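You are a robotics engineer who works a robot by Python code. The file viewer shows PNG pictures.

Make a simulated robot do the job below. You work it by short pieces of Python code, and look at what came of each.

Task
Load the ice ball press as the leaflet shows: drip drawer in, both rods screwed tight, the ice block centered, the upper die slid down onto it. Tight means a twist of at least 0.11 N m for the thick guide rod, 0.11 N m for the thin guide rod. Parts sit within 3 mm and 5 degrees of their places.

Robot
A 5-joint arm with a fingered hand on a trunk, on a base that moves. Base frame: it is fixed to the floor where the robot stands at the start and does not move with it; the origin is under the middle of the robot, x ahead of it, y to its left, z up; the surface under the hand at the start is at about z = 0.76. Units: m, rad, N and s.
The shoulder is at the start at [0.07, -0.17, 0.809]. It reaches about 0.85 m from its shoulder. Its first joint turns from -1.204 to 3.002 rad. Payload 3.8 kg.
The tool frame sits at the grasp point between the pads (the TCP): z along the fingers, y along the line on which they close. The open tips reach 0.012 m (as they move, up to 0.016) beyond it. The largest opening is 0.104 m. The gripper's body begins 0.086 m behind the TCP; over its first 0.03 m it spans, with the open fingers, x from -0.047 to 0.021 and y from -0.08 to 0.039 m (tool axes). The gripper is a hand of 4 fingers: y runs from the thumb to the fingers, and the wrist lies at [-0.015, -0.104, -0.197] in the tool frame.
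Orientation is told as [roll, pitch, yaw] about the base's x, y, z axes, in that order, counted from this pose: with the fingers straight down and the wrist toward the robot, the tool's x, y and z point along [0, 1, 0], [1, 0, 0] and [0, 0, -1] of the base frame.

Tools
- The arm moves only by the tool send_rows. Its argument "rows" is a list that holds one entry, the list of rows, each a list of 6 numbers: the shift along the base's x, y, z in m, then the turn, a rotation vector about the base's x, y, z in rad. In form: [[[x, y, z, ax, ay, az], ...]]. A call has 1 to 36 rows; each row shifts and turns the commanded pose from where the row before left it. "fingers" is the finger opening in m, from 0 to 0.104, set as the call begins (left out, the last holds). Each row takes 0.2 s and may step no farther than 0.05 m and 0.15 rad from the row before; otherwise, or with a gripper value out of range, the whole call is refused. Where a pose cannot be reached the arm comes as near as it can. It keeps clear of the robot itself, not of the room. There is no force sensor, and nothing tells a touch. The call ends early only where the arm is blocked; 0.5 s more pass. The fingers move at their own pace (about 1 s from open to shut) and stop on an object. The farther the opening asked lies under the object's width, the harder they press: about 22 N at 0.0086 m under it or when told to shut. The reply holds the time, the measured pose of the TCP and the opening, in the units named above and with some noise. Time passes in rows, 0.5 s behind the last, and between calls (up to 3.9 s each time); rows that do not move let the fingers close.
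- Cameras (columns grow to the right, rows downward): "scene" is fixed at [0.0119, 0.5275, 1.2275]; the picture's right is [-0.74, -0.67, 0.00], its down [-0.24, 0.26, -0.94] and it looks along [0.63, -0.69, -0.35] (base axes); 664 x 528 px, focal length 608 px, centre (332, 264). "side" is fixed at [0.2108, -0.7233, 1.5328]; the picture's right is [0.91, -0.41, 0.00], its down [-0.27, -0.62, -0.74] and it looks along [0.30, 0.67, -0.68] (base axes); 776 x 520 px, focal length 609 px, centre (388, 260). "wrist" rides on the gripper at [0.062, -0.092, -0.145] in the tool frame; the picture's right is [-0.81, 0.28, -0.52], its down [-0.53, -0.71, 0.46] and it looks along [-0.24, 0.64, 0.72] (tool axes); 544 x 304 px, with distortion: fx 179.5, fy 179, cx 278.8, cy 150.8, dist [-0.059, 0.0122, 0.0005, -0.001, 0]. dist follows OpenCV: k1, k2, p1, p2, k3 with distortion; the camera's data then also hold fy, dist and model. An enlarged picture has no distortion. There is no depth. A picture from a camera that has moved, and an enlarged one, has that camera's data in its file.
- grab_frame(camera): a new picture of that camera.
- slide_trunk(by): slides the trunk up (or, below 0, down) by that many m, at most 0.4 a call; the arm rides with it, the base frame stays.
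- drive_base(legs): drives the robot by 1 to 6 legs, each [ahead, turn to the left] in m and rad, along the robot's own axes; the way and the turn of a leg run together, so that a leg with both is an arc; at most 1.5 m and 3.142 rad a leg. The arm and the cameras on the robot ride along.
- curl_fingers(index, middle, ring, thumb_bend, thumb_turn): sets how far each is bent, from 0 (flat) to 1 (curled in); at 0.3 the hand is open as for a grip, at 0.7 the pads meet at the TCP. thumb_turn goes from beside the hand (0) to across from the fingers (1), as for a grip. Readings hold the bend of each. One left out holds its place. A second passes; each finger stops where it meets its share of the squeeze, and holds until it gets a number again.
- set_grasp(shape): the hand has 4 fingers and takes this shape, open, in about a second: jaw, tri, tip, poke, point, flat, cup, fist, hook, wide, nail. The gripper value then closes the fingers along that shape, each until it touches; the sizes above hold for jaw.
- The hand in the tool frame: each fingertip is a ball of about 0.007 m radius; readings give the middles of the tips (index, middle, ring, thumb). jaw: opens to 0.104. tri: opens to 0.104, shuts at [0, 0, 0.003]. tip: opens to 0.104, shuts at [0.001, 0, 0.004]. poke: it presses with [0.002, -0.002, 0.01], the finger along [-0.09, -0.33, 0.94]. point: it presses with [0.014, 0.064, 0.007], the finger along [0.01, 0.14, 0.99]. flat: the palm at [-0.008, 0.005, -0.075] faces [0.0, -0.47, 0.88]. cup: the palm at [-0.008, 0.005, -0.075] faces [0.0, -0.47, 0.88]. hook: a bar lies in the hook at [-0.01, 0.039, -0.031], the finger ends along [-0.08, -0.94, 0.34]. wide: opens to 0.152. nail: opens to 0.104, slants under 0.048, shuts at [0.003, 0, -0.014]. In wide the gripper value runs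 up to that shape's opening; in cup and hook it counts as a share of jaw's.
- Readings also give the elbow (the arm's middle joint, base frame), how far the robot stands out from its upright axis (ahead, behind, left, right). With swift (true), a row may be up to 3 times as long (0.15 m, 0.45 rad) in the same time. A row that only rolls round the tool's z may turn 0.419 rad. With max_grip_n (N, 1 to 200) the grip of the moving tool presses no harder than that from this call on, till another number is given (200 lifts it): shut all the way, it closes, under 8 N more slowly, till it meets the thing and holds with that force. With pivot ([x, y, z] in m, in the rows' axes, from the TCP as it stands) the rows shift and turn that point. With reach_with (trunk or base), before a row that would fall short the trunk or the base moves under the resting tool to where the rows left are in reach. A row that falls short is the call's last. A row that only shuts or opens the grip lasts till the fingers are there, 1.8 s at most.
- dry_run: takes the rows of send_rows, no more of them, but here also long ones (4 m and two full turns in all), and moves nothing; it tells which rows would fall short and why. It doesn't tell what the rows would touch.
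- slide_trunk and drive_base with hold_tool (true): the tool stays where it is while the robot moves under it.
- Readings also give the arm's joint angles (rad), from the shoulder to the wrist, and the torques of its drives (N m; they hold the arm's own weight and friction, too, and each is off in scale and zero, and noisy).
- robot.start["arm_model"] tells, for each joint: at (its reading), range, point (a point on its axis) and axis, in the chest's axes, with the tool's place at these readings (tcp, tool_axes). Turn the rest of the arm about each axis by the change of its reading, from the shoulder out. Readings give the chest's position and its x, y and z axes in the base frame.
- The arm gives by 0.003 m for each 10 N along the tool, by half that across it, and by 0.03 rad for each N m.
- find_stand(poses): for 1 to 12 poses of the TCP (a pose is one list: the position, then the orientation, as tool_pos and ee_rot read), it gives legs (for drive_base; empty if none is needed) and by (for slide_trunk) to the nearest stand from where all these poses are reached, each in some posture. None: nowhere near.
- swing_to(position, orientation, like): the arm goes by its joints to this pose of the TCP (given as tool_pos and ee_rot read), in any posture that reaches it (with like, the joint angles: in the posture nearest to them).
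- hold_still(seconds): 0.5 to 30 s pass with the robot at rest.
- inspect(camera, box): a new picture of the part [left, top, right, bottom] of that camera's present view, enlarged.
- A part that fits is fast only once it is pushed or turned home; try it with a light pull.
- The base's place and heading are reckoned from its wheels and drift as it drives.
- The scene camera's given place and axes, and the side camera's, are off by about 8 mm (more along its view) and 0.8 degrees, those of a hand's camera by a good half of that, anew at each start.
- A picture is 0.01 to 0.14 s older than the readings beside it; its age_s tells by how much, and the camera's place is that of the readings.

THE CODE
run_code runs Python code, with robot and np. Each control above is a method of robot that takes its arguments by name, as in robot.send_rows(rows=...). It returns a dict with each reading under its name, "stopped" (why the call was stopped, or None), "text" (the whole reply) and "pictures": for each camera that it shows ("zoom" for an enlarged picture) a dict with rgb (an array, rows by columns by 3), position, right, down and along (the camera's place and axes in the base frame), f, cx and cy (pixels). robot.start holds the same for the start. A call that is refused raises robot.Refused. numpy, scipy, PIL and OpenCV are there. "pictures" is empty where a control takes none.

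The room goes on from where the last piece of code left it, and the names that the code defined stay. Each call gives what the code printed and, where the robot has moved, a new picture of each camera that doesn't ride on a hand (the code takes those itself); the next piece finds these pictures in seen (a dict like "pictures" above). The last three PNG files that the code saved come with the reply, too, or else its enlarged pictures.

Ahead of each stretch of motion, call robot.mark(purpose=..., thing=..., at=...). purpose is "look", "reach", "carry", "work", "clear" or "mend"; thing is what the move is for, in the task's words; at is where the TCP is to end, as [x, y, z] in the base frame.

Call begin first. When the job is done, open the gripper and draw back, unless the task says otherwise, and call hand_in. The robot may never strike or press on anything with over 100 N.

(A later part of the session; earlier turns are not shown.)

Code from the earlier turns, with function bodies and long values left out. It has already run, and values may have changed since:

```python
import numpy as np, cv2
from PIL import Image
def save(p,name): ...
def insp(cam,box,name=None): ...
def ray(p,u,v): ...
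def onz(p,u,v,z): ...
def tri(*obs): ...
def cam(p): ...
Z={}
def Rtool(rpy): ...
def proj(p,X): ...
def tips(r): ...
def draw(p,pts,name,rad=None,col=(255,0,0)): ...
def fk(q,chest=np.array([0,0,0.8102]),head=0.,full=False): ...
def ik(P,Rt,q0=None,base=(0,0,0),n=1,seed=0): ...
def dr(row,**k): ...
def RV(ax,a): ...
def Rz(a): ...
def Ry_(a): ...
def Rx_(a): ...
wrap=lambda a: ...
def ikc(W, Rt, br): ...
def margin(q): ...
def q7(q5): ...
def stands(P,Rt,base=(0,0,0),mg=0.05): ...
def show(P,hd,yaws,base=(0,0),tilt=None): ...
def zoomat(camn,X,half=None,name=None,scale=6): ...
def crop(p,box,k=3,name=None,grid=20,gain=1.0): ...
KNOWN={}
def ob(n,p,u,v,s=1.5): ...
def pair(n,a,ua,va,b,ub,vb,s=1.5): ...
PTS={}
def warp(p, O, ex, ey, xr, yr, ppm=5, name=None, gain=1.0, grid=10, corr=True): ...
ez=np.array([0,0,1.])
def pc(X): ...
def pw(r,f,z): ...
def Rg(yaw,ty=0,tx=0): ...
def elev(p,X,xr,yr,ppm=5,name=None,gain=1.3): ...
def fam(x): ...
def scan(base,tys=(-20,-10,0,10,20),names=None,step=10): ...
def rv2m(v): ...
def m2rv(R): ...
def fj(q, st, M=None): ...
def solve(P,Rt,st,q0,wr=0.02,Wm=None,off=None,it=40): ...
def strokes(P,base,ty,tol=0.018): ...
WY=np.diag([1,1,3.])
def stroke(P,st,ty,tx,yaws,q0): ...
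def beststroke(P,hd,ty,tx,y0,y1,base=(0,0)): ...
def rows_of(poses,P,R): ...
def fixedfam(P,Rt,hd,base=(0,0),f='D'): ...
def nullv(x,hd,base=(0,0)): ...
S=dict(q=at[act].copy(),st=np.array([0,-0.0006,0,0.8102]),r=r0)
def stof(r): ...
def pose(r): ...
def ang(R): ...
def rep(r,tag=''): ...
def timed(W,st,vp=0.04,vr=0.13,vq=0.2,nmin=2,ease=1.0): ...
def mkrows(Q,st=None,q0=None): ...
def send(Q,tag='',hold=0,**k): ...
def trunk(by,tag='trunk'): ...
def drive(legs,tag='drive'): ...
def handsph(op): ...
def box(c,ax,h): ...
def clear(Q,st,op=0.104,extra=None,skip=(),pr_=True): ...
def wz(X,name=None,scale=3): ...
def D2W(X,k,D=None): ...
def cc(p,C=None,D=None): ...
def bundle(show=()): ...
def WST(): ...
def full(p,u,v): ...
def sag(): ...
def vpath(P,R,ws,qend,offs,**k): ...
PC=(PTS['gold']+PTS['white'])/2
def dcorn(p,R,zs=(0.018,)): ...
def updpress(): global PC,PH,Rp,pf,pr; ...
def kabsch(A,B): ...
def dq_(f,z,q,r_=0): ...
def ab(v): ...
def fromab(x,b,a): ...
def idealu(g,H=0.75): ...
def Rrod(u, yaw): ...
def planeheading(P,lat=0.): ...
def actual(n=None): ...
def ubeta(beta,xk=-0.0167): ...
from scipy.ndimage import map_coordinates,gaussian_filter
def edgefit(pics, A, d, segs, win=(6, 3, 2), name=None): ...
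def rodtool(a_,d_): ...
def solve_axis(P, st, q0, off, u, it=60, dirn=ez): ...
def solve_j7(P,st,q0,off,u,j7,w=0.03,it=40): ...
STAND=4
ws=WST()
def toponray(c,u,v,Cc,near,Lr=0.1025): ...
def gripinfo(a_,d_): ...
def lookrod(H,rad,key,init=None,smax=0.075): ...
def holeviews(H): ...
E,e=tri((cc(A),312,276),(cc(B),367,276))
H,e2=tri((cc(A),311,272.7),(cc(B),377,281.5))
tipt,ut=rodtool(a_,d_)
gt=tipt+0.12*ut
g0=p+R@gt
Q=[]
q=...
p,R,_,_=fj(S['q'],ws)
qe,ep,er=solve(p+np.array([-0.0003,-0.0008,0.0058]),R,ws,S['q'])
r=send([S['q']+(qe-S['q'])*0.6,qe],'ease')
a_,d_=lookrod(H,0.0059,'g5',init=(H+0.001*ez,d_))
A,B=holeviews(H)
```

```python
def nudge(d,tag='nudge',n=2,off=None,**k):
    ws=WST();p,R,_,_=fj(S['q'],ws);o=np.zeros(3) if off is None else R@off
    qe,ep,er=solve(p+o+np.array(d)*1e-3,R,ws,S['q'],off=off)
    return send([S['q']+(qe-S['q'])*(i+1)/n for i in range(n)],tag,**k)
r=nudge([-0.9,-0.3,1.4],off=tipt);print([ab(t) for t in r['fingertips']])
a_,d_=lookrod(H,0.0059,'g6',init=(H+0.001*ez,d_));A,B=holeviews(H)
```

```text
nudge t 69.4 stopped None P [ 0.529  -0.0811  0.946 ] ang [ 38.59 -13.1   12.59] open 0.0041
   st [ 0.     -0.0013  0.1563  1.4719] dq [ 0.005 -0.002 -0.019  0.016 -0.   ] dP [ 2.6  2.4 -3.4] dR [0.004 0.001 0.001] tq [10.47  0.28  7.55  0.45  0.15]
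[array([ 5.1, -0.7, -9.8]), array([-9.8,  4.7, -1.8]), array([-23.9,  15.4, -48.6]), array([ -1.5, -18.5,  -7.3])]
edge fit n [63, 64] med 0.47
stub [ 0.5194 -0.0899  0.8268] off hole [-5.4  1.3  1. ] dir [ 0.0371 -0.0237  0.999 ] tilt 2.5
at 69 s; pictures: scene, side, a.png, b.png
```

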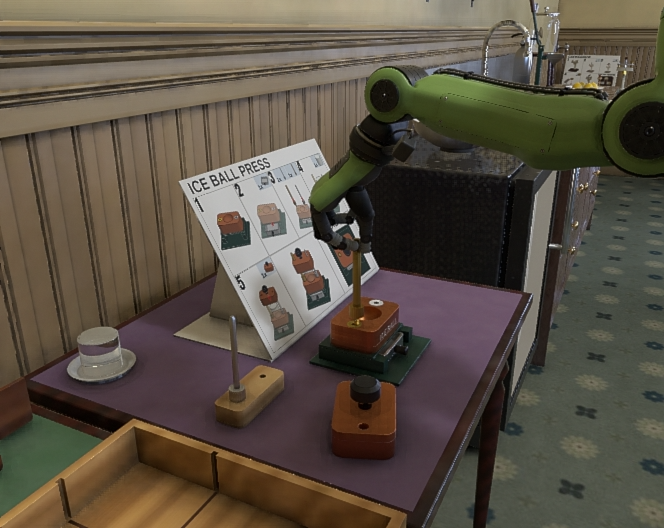

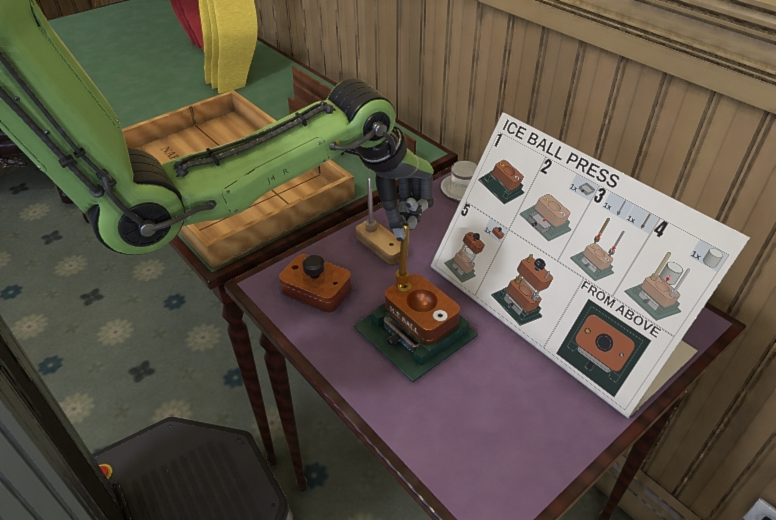

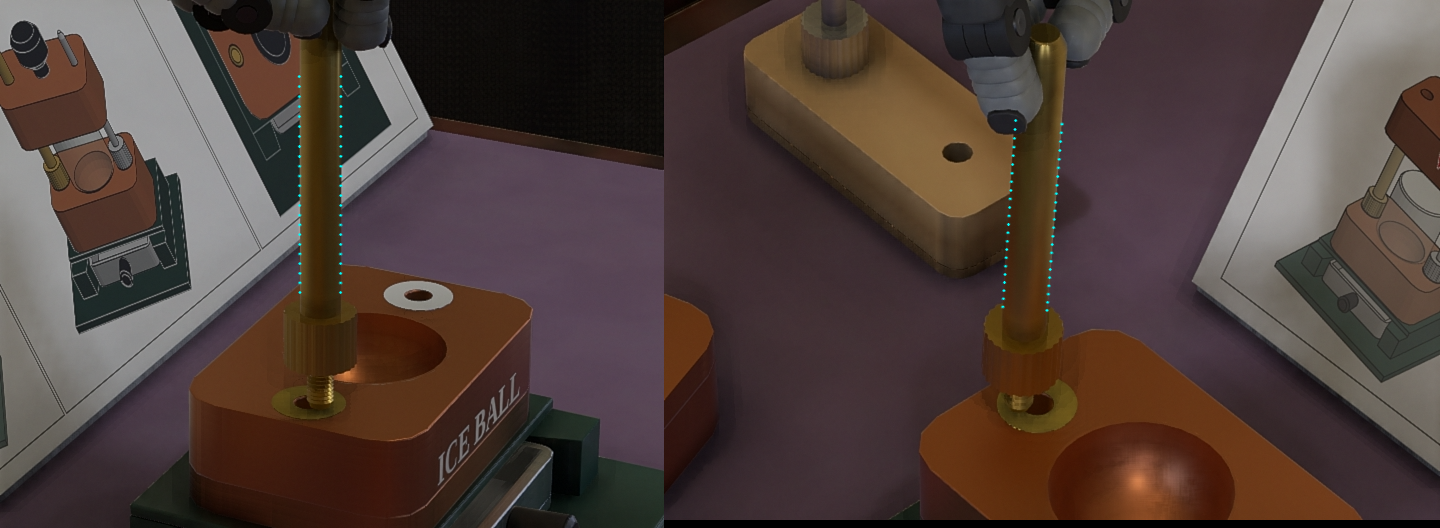

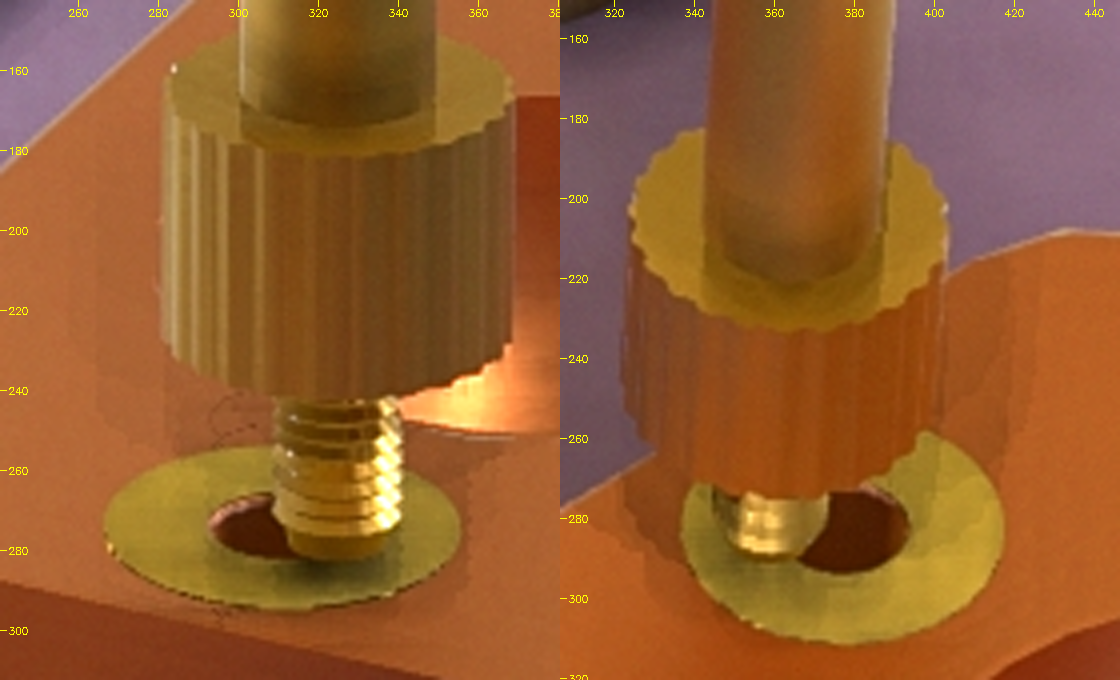

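```python
E,e=tri((cc(A),325,277),(cc(B),358,285));print(1000*(E-H),e)
r=nudge([5.0,-1.3,0.0],n=3,off=tipt);print([ab(t) for t in r['fingertips']])
a_,d_=lookrod(H,0.0059,'g7',init=(H+0.001*ez,d_));A,B=holeviews(H)
```

```text
[-5.3646  0.7097  0.8724] [np.float64(0.4), np.float64(0.4)]
nudge t 70.4 stopped None P [ 0.5329 -0.0815  0.9457] ang [ 38.51 -13.43  12.67] open 0.0041
   st [-0.0001 -0.0014  0.1563  1.4719] dq [ 0.004 -0.002 -0.019  0.015  0.001] dP [ 1.7  3.  -3.7] dR [ 0.002 -0.001 -0.   ] tq [11.86  0.74  7.36  0.41  0.09]
[array([ 5.1, -0.7, -9.8]), array([-9.8,  4.7, -1.8]), array([-23.9,  15.4, -48.6]), array([ -1.5, -18.5,  -7.3])]
edge fit n [66, 64] med 0.4
stub [ 0.5247 -0.0915  0.8268] off hole [-0.1 -0.3  1. ] dir [ 0.031  -0.0238  0.9992] tilt 2.2
at 70 s; pictures: scene, side, a.png, b.png
```

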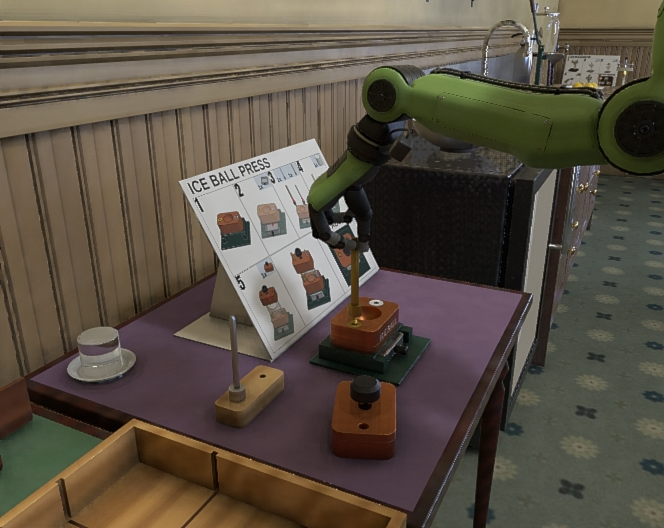

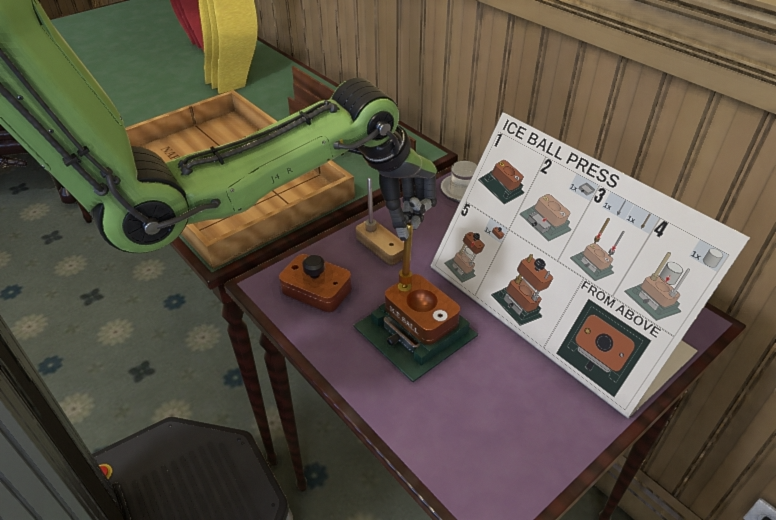

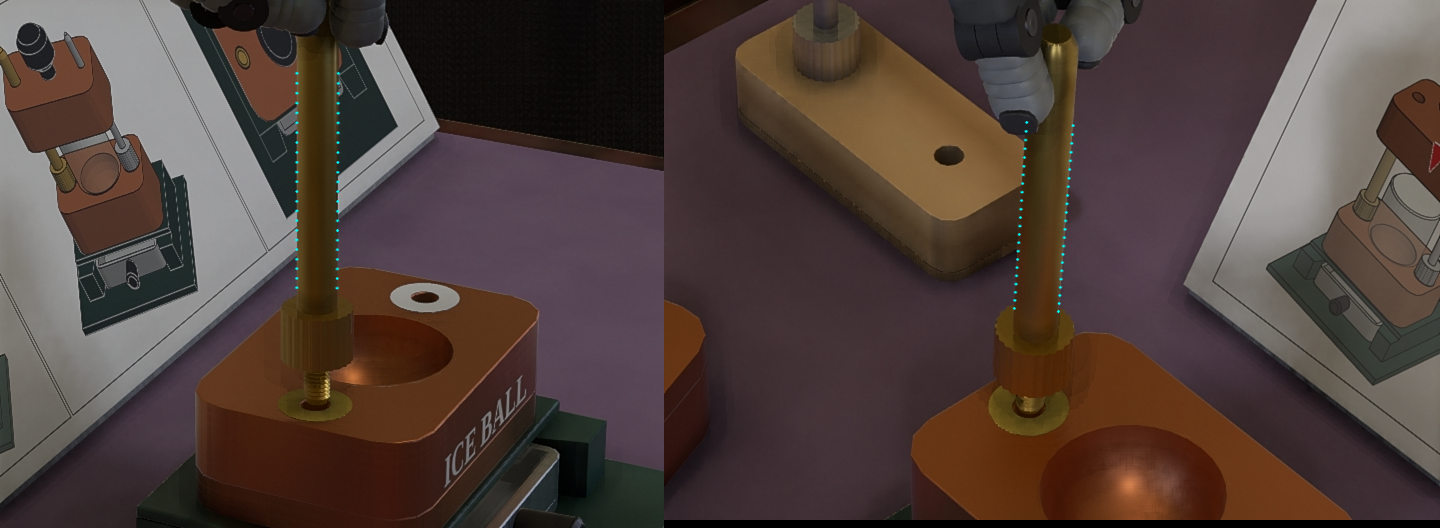

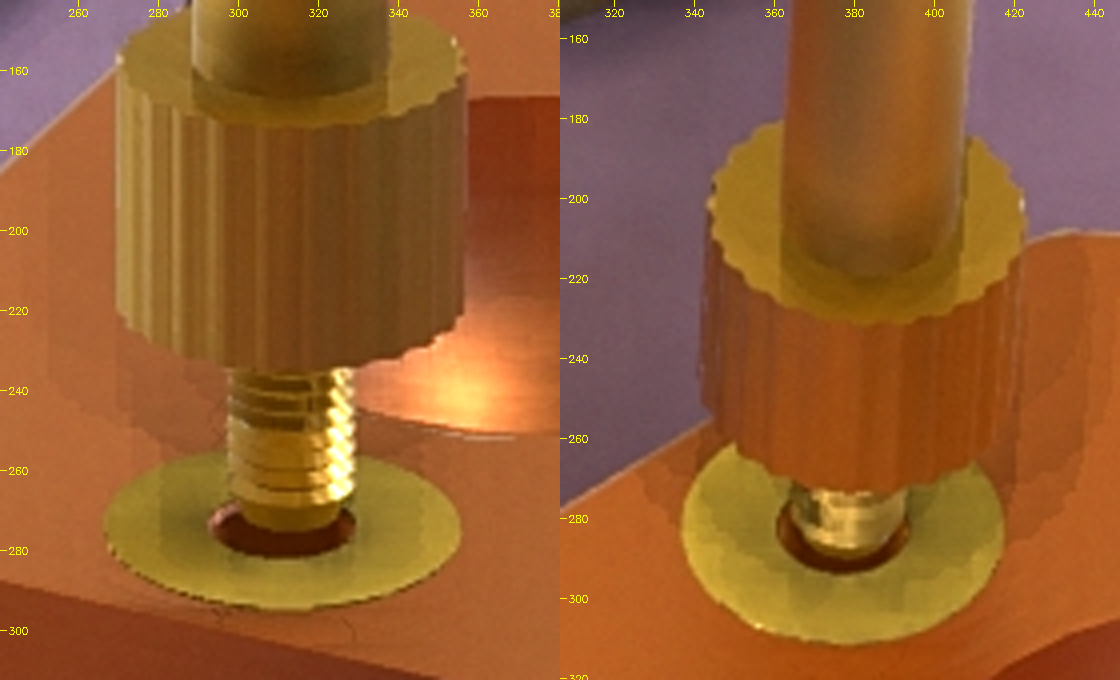

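```python
robot.mark(purpose='work',thing='thick guide rod',at=[float(v) for v in fj(S['q'],ws)[0]-0.005*ez])
r=trunk(-0.0045);S['st'][3]=stof(r)[3];ws=WST();print([ab(t) for t in r['fingertips']])
a_,d_=lookrod(H,0.0059,'g8',init=(H-0.002*ez,d_));A,B=holeviews(H)
```

```text
trunk t 71.0 stopped None P [ 0.5333 -0.0816  0.9412] ang [ 38.51 -13.43  12.67] open 0.0041
   st [0.0001 0.0005 0.1563 1.4685] dq [ 0.005 -0.    -0.018  0.013  0.001] dP [ 1.9  1.  -4.8] dR [ 0.002 -0.001 -0.   ] tq [11.49  0.56  6.93  0.62  0.14]
[array([ 5.1, -0.7, -9.8]), array([-9.8,  4.7, -1.8]), array([-23.9,  15.4, -48.6]), array([ -1.5, -18.5,  -7.3])]
edge fit n [66, 65] med 0.31
stub [ 0.5244 -0.0912  0.8238] off hole [-0.4 -0.  -2. ] dir [ 0.0375 -0.0276  0.9989] tilt 2.7
at 71 s; pictures: scene, side, a.png, b.png
```

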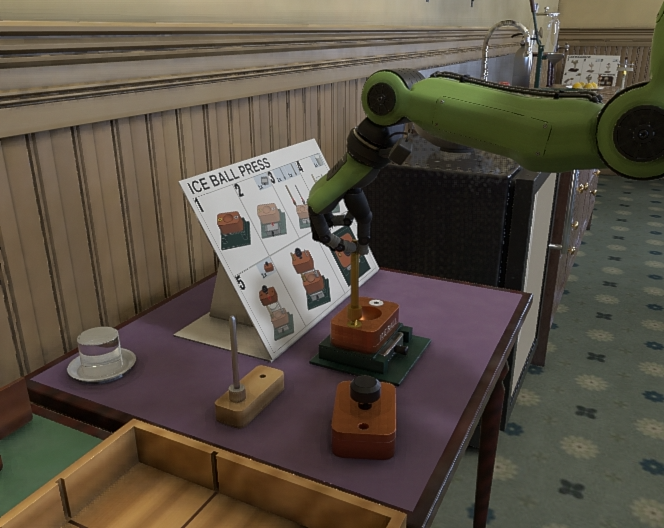

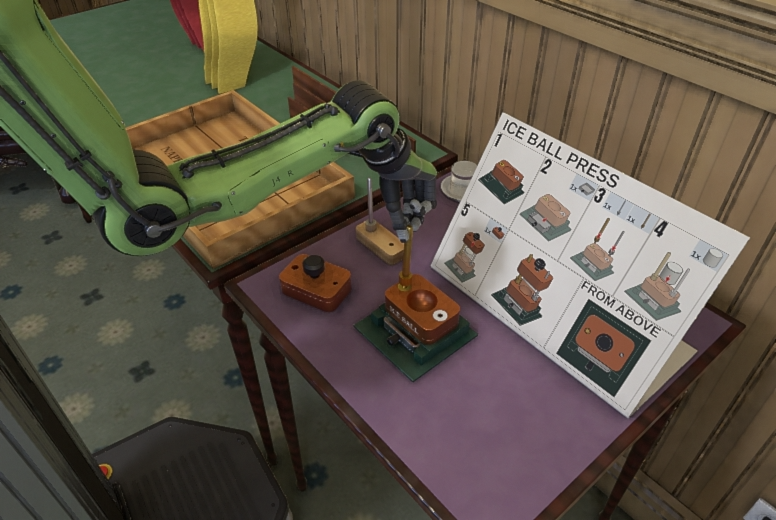

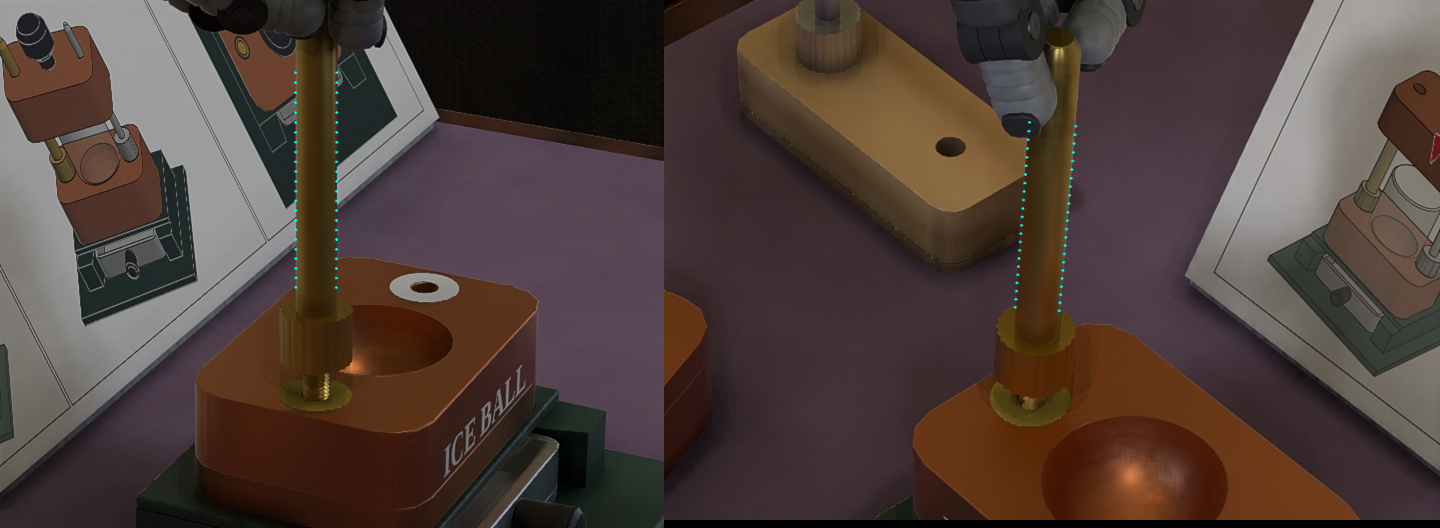

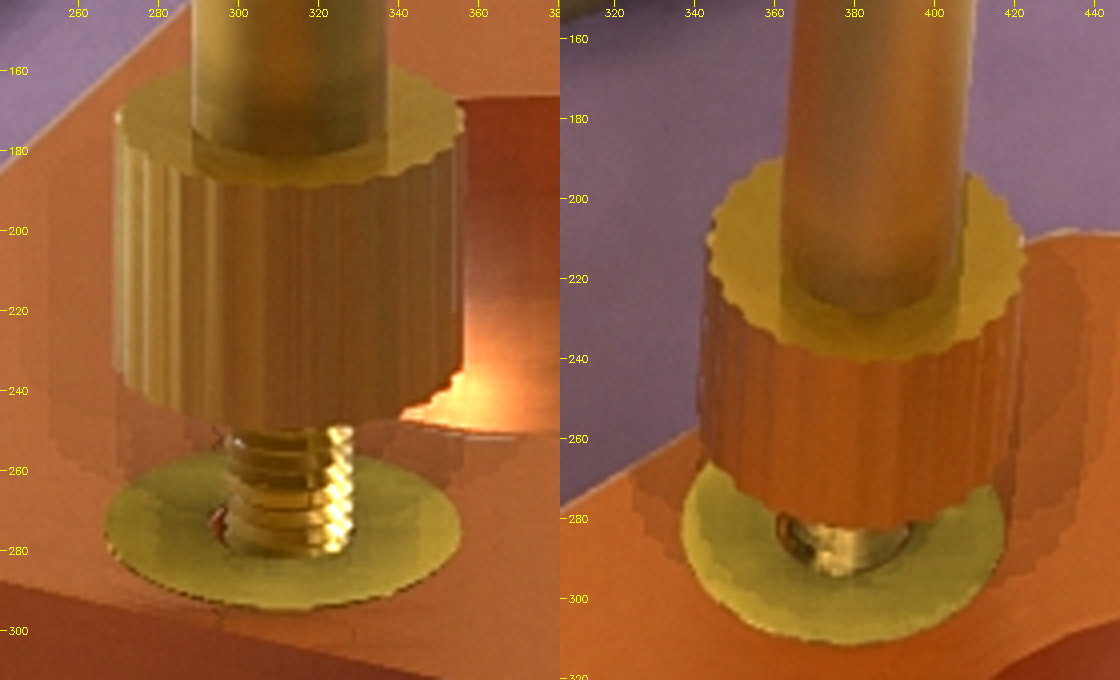

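```python
a_=a_-0.001*ez;tipt,ut=rodtool(a_,d_)
q=S['q'];Q=[]
for dep,k in((0.0035,0.5),(0.005,1),(0.007,1),(0.009,1),(0.011,1)):
    dn=ez*k+d_*(1-k);dn/=np.linalg.norm(dn)
    q,ep,et=solve_axis(H+[-0.0002,0,-dep],ws,q,tipt,ut,dirn=dn);Q.append(q)
r=send(Q,'in');print([ab(t) for t in r['fingertips']])
a_,d_=lookrod(H,0.0059,'g9',init=(H-0.006*ez,ez));A,B=holeviews(H)
```

```text
in t 72.2 stopped None P [ 0.5277 -0.0776  0.9353] ang [ 43.09 -15.99  11.93] open 0.0022
   st [-0.0003  0.0007  0.1564  1.4687] dq [ 0.006 -0.001 -0.016  0.014  0.001] dP [ 1.6  1.2 -2.9] dR [ 0.002 -0.001 -0.   ] tq [10.    0.87  6.74  0.65  0.21]
[array([  5.7,  -3.2, -10.7]), array([-9.8,  4.7, -1.8]), array([-23.9,  15.4, -48.6]), array([ -1.5, -18.5,  -7.3])]
edge fit n [64, 63] med 0.3
stub [ 0.5247 -0.0907  0.8198] off hole [-0.1  0.4 -6. ] dir [ 0.0025 -0.0006  1.    ] tilt 0.1
at 72 s; pictures: scene, side, a.png, b.png
```

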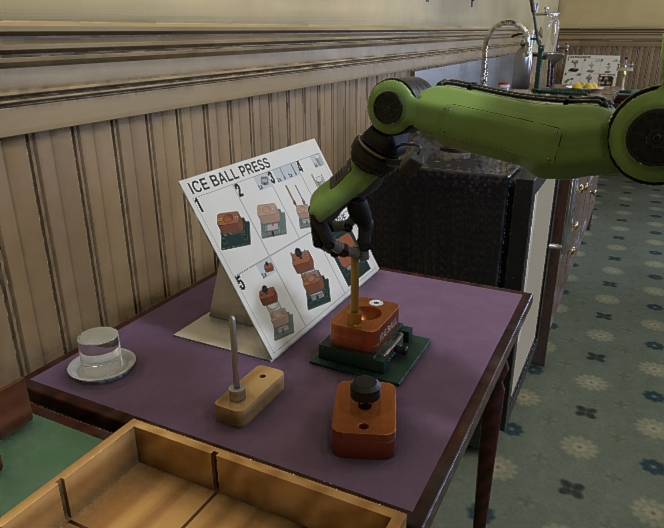

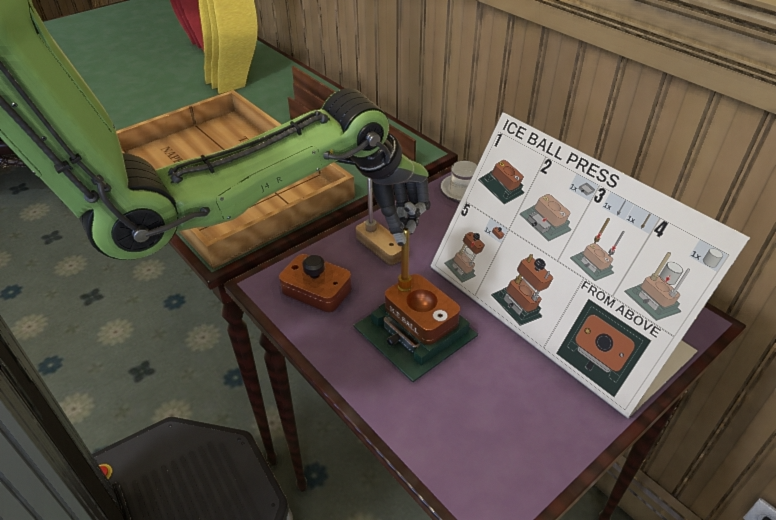

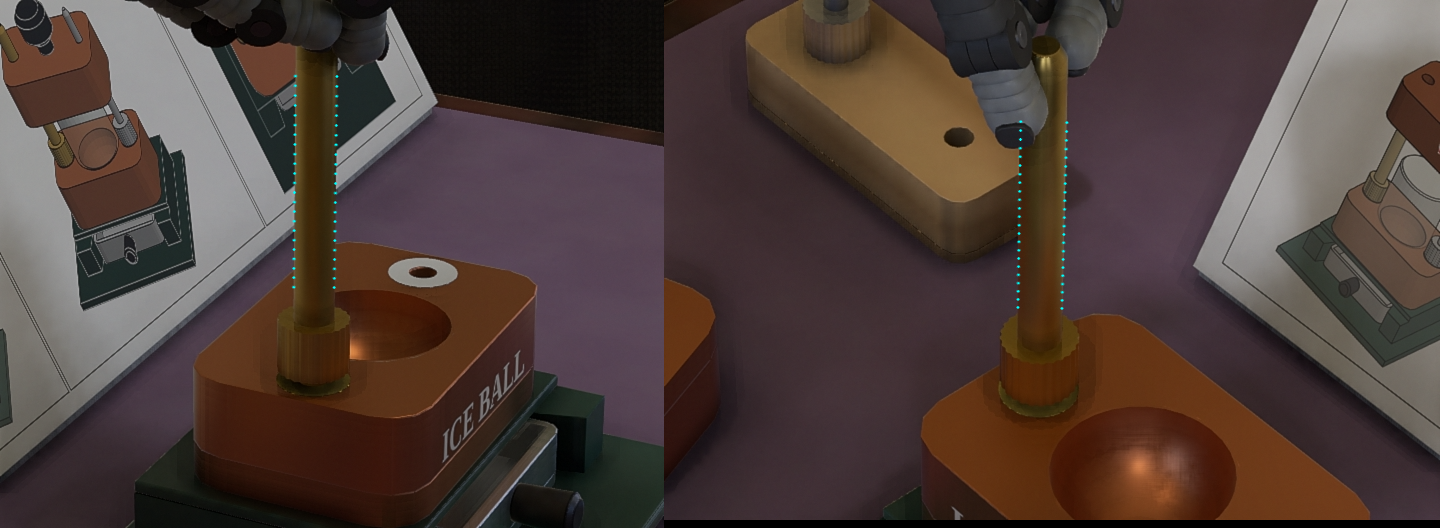

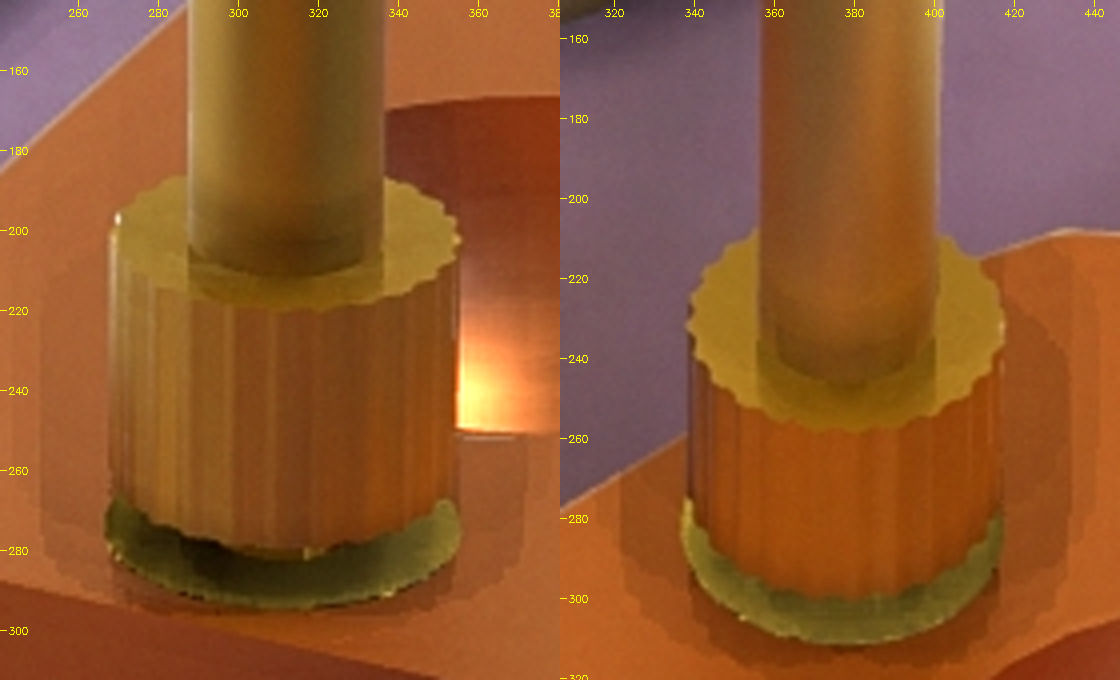

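```python
r4=S['r'];T=D2W(tips(r4),STAND)
Z['scene_t4']=zoomat('scene',T[0]);Z['side_t4']=zoomat('side',T[0])
def tipview(ps,T,name,box=(130,130,130,90),k=2.6):
    o=[]
    for p in ps:
        c=cc(p);im=p['rgb'].copy();im=(255*(im/255.)**0.6).astype(np.uint8);uv=proj(c,T)
        u_,v_=uv[[0,1,3]].mean(0).astype(int);l,t=max(0,u_-box[0]),max(0,v_-box[1]);rr,bb=l+box[0]+box[2],t+box[1]+box[3]
        im=crop({'rgb':im},(l,t,rr,bb),k)
        for i,(X,(a,b)) in enumerate(zip(T,uv)):
            rad=(0.008 if i==3 else 0.007)*c['f']/((X-c['position'])@c['along'])
            cv2.circle(im,(int((a-l+.5)*k*16),int((b-t+.5)*k*16)),int(rad*k*16),(255,0,0),1,cv2.LINE_AA,4)
        print(p['cam'],uv.round(1).tolist());o.append(im)
    h=max(i.shape[0] for i in o);Image.fromarray(np.hstack([cv2.copyMakeBorder(i,0,h-i.shape[0],0,4,0) for i in o])).save(name)
tipview([Z['scene_t4'],Z['side_t4']],T,'a.png')
Z['wg2'],_=wz(PC,'c.png',scale=3);Z['wg2']['stand']=4;print(proj(cc(Z['wg2']),[PTS['white']])*2)
```

```text
scene [[309.9, 240.5], [260.9, 218.0], [306.5, 17.6], [360.9, 255.1]]
side [[375.0, 257.9], [450.5, 248.9], [441.1, 119.3], [390.8, 318.7]]
[[623.7809 396.865 ]]
at 72 s; pictures: a.png, c.png
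```

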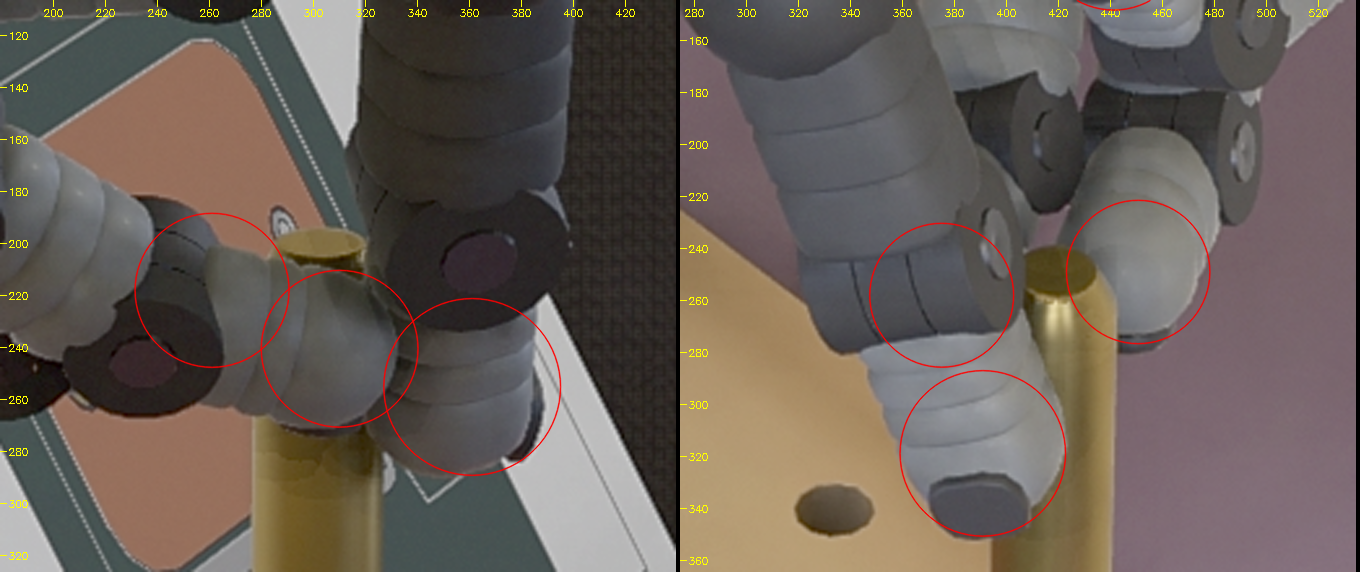

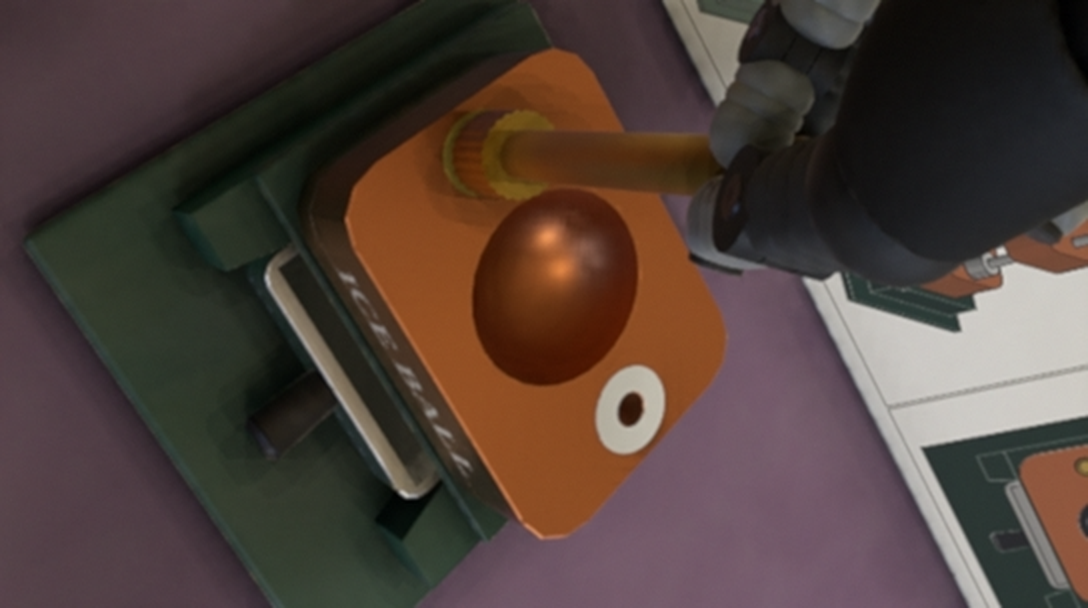

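```python
T_=tips(r4)
for i,n in[(0,'i4'),(1,'m4'),(3,'t4')]:KNOWN[n]=(T_[i],0.0012,4)
ob('i4',Z['scene_t4'],302,240,2.5);pair('t4',Z['scene_t4'],353,255,Z['side_t4'],389,318,2.5);ob('m4',Z['side_t4'],448,247,2.5);ob('white',Z['wg2'],315,204.3,1.5)
pair('gold',A,311,272.7,B,377,281.5,0.7)
bundle(['i4','m4','t4','white','gold']);updpress();ws=WST();H=PTS['gold'].copy()
p,R,_,_=fj(S['q'],ws);offs=[PTS[n]-(p+R@np.array(r4['fingertips'][i])) for i,n in[(0,'i4'),(1,'m4'),(3,'t4')]];print(offs,actual()[0]-p)
SG=np.mean(offs,0);print(SG)
def rodpose(top,q0,j7,gt_,u_,ws,dz=0):
    # the tool point gt_ on the rod's top, u_ up, wrist roll about j7
    q=np.array(q0,float);q[4]=j7
    return solve(top-SG+dz*ez,Rrod(u_,ws[2]-j7),ws,q,off=gt_,Wm=WY)
uS=idealu(fromab(-1,-0.8,2.6));gS=fromab(-1,-0.8,2.6)+0.0168*uS;print(uS,ab(gS))
top=H+(0.0036+0.1185)*ez
p,R,_,_=fj(S['q'],ws);print('top now in tool',ab(R.T@(top-SG-p)),R.T@ez)
qS,ep,er=rodpose(top,[0.3,0,1.35,-1.68,0],-2.8,gS,uS,ws);print(qS,np.degrees(er))
q0_=S['q'];u0=R.T@ez;g0_=R.T@(top-SG-p);W=[q0_]
for s_ in(0.2,0.4,0.6,0.8):
    k=min(1,s_/0.6);uu=u0+(uS-u0)*k;uu/=np.linalg.norm(uu)
    q,ep,et=solve_j7(top-SG,ws,W[-1],g0_+(gS-g0_)*min(1,s_/0.3),uu,q0_[4]+(qS[4]-q0_[4])*s_);W.append(q)
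W.append(qS);Q=timed(W,ws,vr=0.14);print(len(Q))
def rodclear(Q,top,rad,op):
    h=op/2+0.007;Tt=np.array([[0.007,h,0.004,0.007],[-0.009,h,0.004,0.007],[-0.001,-h-0.001,0.0035,0.008],[-0.001,-h-0.004,-0.017,0.0095]]);out=[]
    for q in Q:
        p,R,_,_=fj(q,ws);C=p+SG+Tt[:,:3]@R.T-top;zz=np.clip(C[:,2],-0.1,-0.004)
        out.append((1000*(np.linalg.norm(C-np.outer(zz,ez),axis=1)-rad-Tt[:,3])).round(1))
    return np.array(out)
print(rodclear(Q,top,0.006,0.036)[::2])
```

```text
{'scene': array([ 0.0067, -0.0015, -0.0055, -0.0083, -0.0024,  0.0022]), 'side': array([ 0.0048, -0.0041, -0.0017, -0.0047, -0.0019,  0.0064]), 'wrist': array([ 0.0014, -0.0019, -0.0055,  0.0024,  0.0017,  0.0101])} {0: array([0., 0., 0.]), 1: array([-0.0006,  0.0001, -0.0091]), 2: array([-0.0001, -0.0002, -0.0111]), 3: array([ 0.0001,  0.    , -0.0091]), 4: array([-0.0001,  0.0002, -0.0077])}
i4 [ 0.5165 -0.0807  0.9422] [[0.1, 0.2]] [0.3 0.  0.5]
m4 [ 0.5354 -0.0857  0.9411] [[-0.1, -0.3]] [ 0.1 -0.5 -0.4]
t4 [ 0.514  -0.0968  0.9344] [[0.6, 0.7], [0.3, -1.1]] [ 0.4 -0.6 -0.1]
white [ 0.5481 -0.172   0.8259] [[-0.0, 0.1], [-0.1, -0.6], [0.5, 0.0], [-1.0, -0.5]] 
gold [ 0.5249 -0.0908  0.826 ] [[-0.1, -0.7], [-0.4, -0.4], [0.3, 0.3], [0.4, 0.7], [0.3, 0.0]] 
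[array([ 0.0006,  0.0015, -0.0023]), array([ 0.0004,  0.0011, -0.0032]), array([ 0.0007,  0.0009, -0.0029])] [ 0.0004  0.0015 -0.0027]
[ 0.0006  0.0012 -0.0028]
[-0.0187 -0.5625 -0.8266] [ -1.3   0.  -14.2]
top now in tool [ -8.4  -2.5 -13.3] [-0.2761 -0.2004 -0.94  ]
[ 0.2984 -0.0404  1.3966 -1.7346 -2.8005] [0.2689 0.0485 0.0001]
19
[[19.  18.7  5.1  8.2]
 [15.  16.5  6.2  8. ]
 [10.7 13.7  7.6  8.4]
 [ 8.2 11.4  8.   8.3]
 [ 6.9  8.4  9.   9.1]
 [ 7.8  7.9  8.7  8.9]
 [ 7.3  7.7  9.3  9.1]
 [ 7.7  8.   8.8  8.9]
 [ 7.5  8.   8.9  9. ]
 [ 7.6  7.9  8.8  8.9]]
at 72 s; pictures: none, as the robot has not moved
```

```python
robot.mark(purpose='reach',thing='thick guide rod',at=[float(v) for v in fj(qS,ws)[0]])
r=send(np.vstack([[S['q']],[S['q']],Q]),'rewind',fingers=0.034);print(r['shape'],[ab(t) for t in r['fingertips']])
a_,d_=lookrod(H,0.0059,'g10',init=(H-0.008*ez,ez),smax=0.06);A,B=holeviews(H)
T=D2W(tips(r),STAND);p,R=actual();print('top in tool',ab(R.T@(a_+(0.9475-a_[2])*d_-p)))
tipview([zoomat('scene',top),zoomat('side',top)],T,'c.png',box=(150,130,150,110),k=2.3)
```

```text
rewind t 77.9 stopped None P [ 0.5253 -0.0889  0.9322] ang [170.06  -1.28  33.93] open 0.0332
   st [-0.0004  0.0006  0.1563  1.4687] dq [ 0.011  0.    -0.027  0.012  0.001] dP [ 2.4 -0.  -4.8] dR [-0.     0.004 -0.001] tq [11.86 -0.46  6.41 -0.29  0.12]
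tri [array([ 7.4, 16.5, 17.2]), array([-8.4, 16.2, 17.7]), array([-24.9,  27.6, -48.1]), array([ -0.3, -22.2, -12.8])]
edge fit n [51, 52] med 0.44
stub [ 0.5248 -0.0904  0.818 ] off hole [-0.1  0.4 -8. ] dir [ 0.003  -0.0043  1.    ] tilt 0.3
top in tool [ -2.2   0.5 -15.3]
scene [[385.5, 381.7], [333.0, 397.4], [307.3, 144.8], [256.5, 230.8]]
side [[315.5, 389.1], [301.3, 349.7], [255.8, 113.8], [463.2, 262.3]]
at 78 s; pictures: scene, side, a.png, b.png, c.png
```

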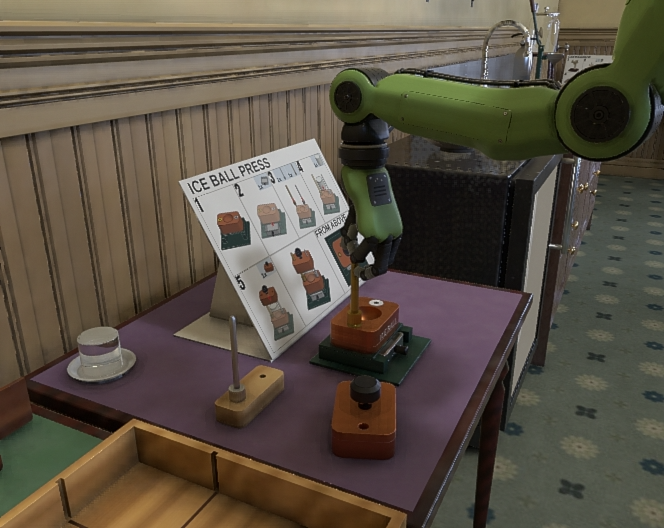

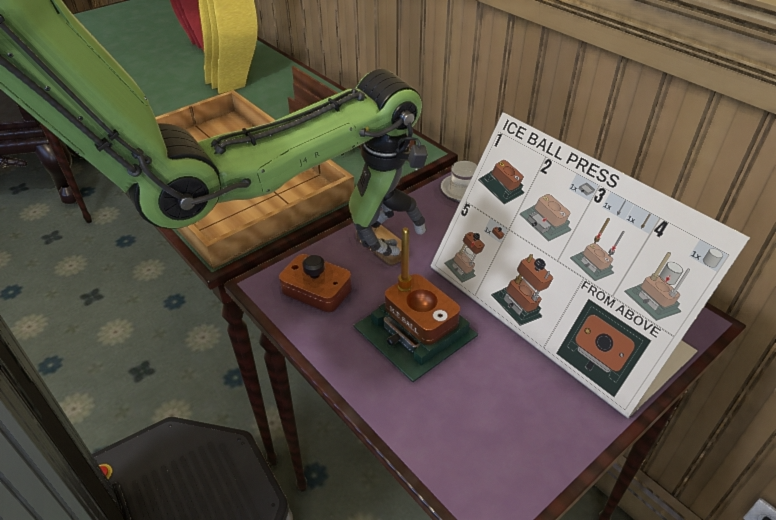

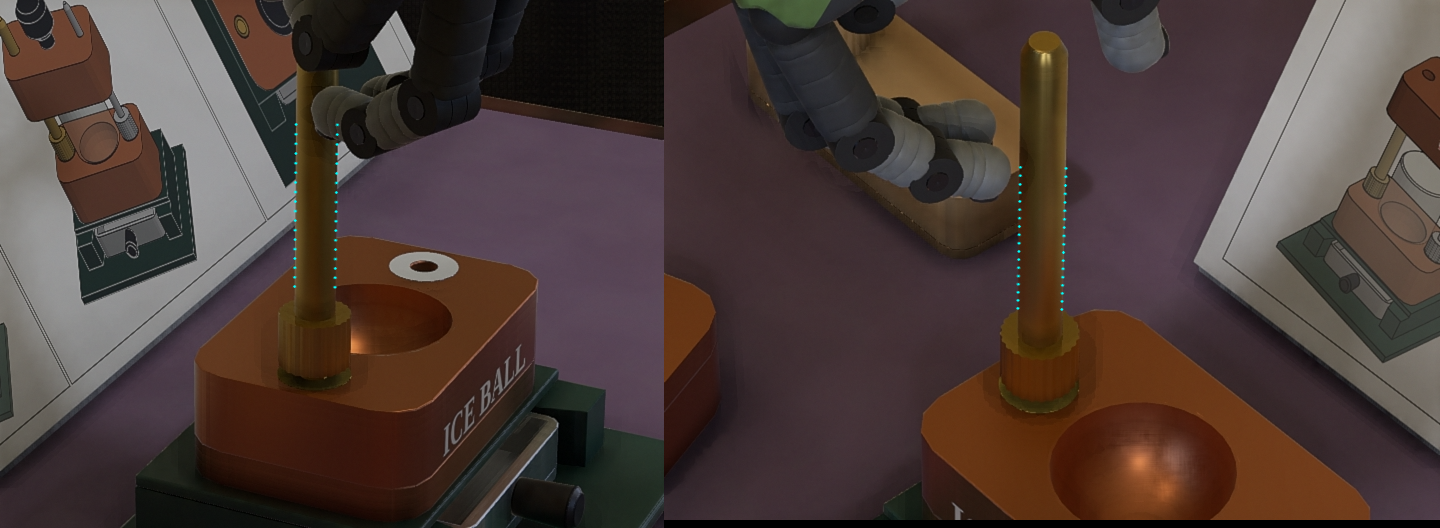

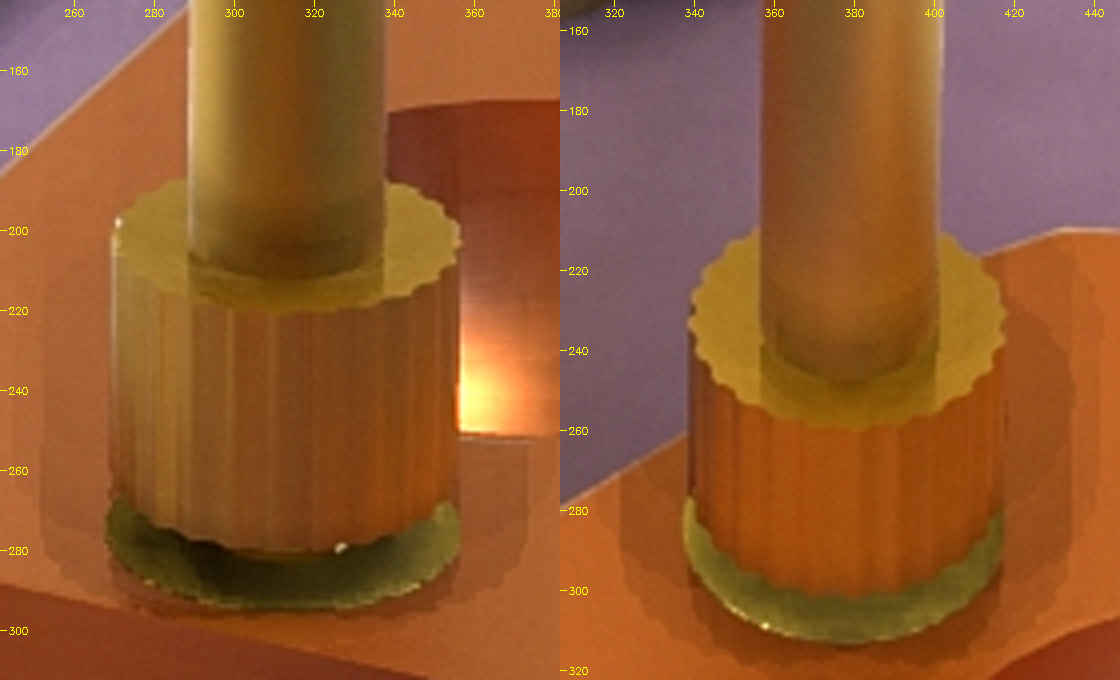

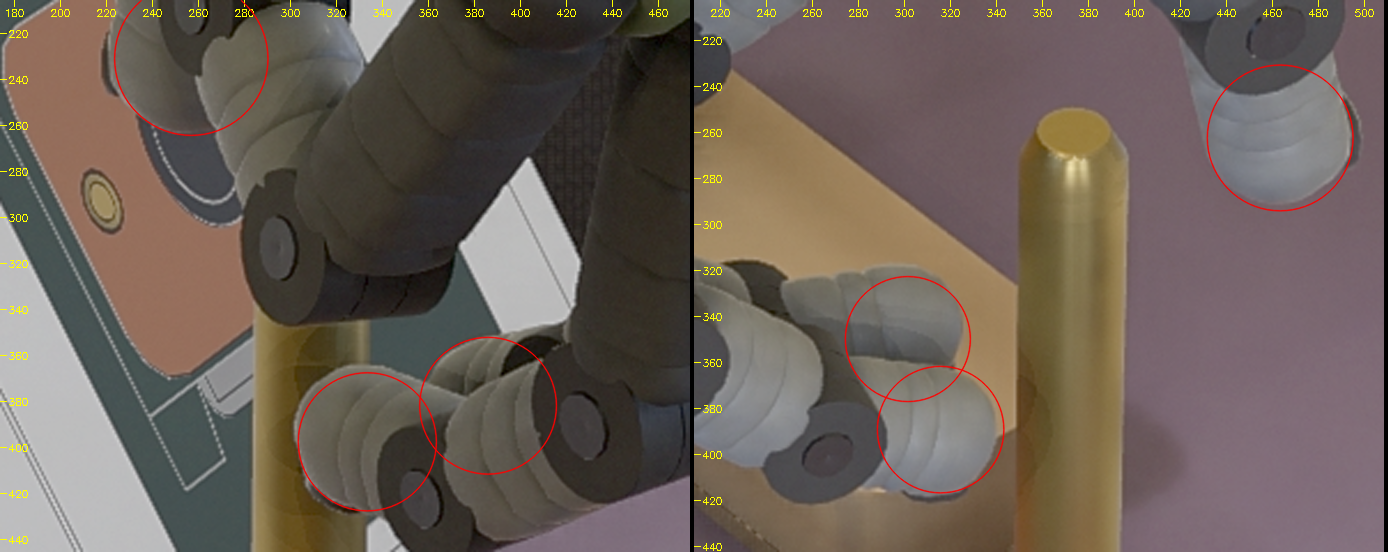

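```python
def strokepath(top,j0,j1,dz0,dz1,gt_,u_,step=0.145,q0=None):
    ws=WST();n=int(np.ceil(abs(j1-j0)/step))+1;v=np.ones(n);v[0]=v[-1]=0.5;s=np.cumsum(v)/v.sum();q=S['q'] if q0 is None else q0;Q=[]
    for k in s:
        q,ep,er=rodpose(top,q,j0+(j1-j0)*k,gt_,u_,ws,dz0+(dz1-dz0)*k);Q.append(q)
    return np.array(Q)
def gap(A,H):
    # height of the collar's top rim over the die, from the scene camera
    c=cc(A);dvw=H-c['position'];dvw[2]=0;dvw/=np.linalg.norm(dvw);sd=np.cross(dvw,ez)
    im=gaussian_filter(A['rgb'].astype(float),(0.6,0.6,0));zs=np.arange(-0.002,0.030,0.0001);acc=np.zeros((len(zs),3))
    for th in np.linspace(-1.0,1.0,21):
        uv=proj(c,H+0.0104*(-dvw*np.cos(th)+sd*np.sin(th))+np.outer(zs,ez))
        acc+=np.stack([map_coordinates(im[...,k],[uv[:,1],uv[:,0]],order=1) for k in range(3)],1)/21
    gr=np.linalg.norm(acc[4:]-acc[:-4],axis=1);zz=zs[2:-2]*1000;m=zz>13;m2=(zz<8)&(zz>0.3)
    return round(zz[m][gr[m].argmax()],2),round(zz[m2][gr[m2].argmax()],2)
print('collar top, bottom',gap(A,H))
SG=np.array([0.0010,0.0010,-0.0032])
robot.mark(purpose='work',thing='thick guide rod',at=[float(v) for v in fj(qS,ws)[0]])
r=send([S['q']],'grip',fingers=0.0,max_grip_n=9,hold=1);print([ab(t) for t in r['fingertips']])
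a_,d_=lookrod(H,0.0059,'g11',init=(H-0.008*ez,ez),smax=0.06)
Q=strokepath(top,-2.8,-0.8,0,-0.0008,gS,uS)
r=send(Q,'turn');print([ab(t) for t in r['fingertips']])
a_,d_=lookrod(H,0.0059,'g12',init=(H-0.008*ez,ez),smax=0.06);A,B=holeviews(H);print(gap(A,H))
tipview([zoomat('scene',top),zoomat('side',top)],D2W(tips(r),STAND),'c.png',box=(150,130,150,110),k=2.3)
```

```text
collar top, bottom (np.float64(19.4), np.float64(3.4))
grip t 79.9 stopped None P [ 0.5252 -0.0881  0.9328] ang [170.08  -1.33  33.7 ] open 0.0111
   st [-0.0002  0.0003  0.1562  1.4687] dq [ 0.014 -0.004 -0.032  0.011  0.001] dP [ 2.1  1.1 -4.2] dR [ 0.001  0.008 -0.   ] tq [11.29  0.15  6.89 -0.04  0.05]
[array([8.7, 6.3, 8. ]), array([-9.2,  8.6, 11. ]), array([-25.5,  31.9, -53.7]), array([  1.2, -13.1,  -5.9])]
edge fit n [50, 51] med 0.48
stub [ 0.5248 -0.0905  0.818 ] off hole [-0.1  0.4 -8. ] dir [ 0.0021 -0.0026  1.    ] tilt 0.2
turn t 83.3 stopped None P [ 0.5261 -0.0878  0.9327] ang [55.26 -1.24 33.81] open 0.0093
   st [-0.0002 -0.0016  0.1563  1.4682] dq [ 0.005 -0.001 -0.019  0.022  0.005] dP [ 3.1  1.1 -3.4] dR [ 0.003 -0.007 -0.004] tq [12.74 -2.35  6.17 -0.27  0.25]
[array([9.1, 5.5, 7.7]), array([-10.4,   6.7,   9.2]), array([-24.7,  36.8, -55.4]), array([ -1.4, -12.1,  -6.2])]
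edge fit n [51, 52] med 0.46
stub [ 0.5248 -0.0905  0.818 ] off hole [-0.1  0.3 -8. ] dir [ 0.0025 -0.0019  1.    ] tilt 0.2
(np.float64(19.1), np.float64(3.0))
scene [[295.5, 345.7], [270.1, 321.8], [149.2, 46.5], [360.5, 272.7]]
side [[345.5, 310.1], [421.4, 319.1], [495.7, 54.5], [373.2, 322.2]]
at 83 s; pictures: scene, side, a.png, b.png, c.png
```

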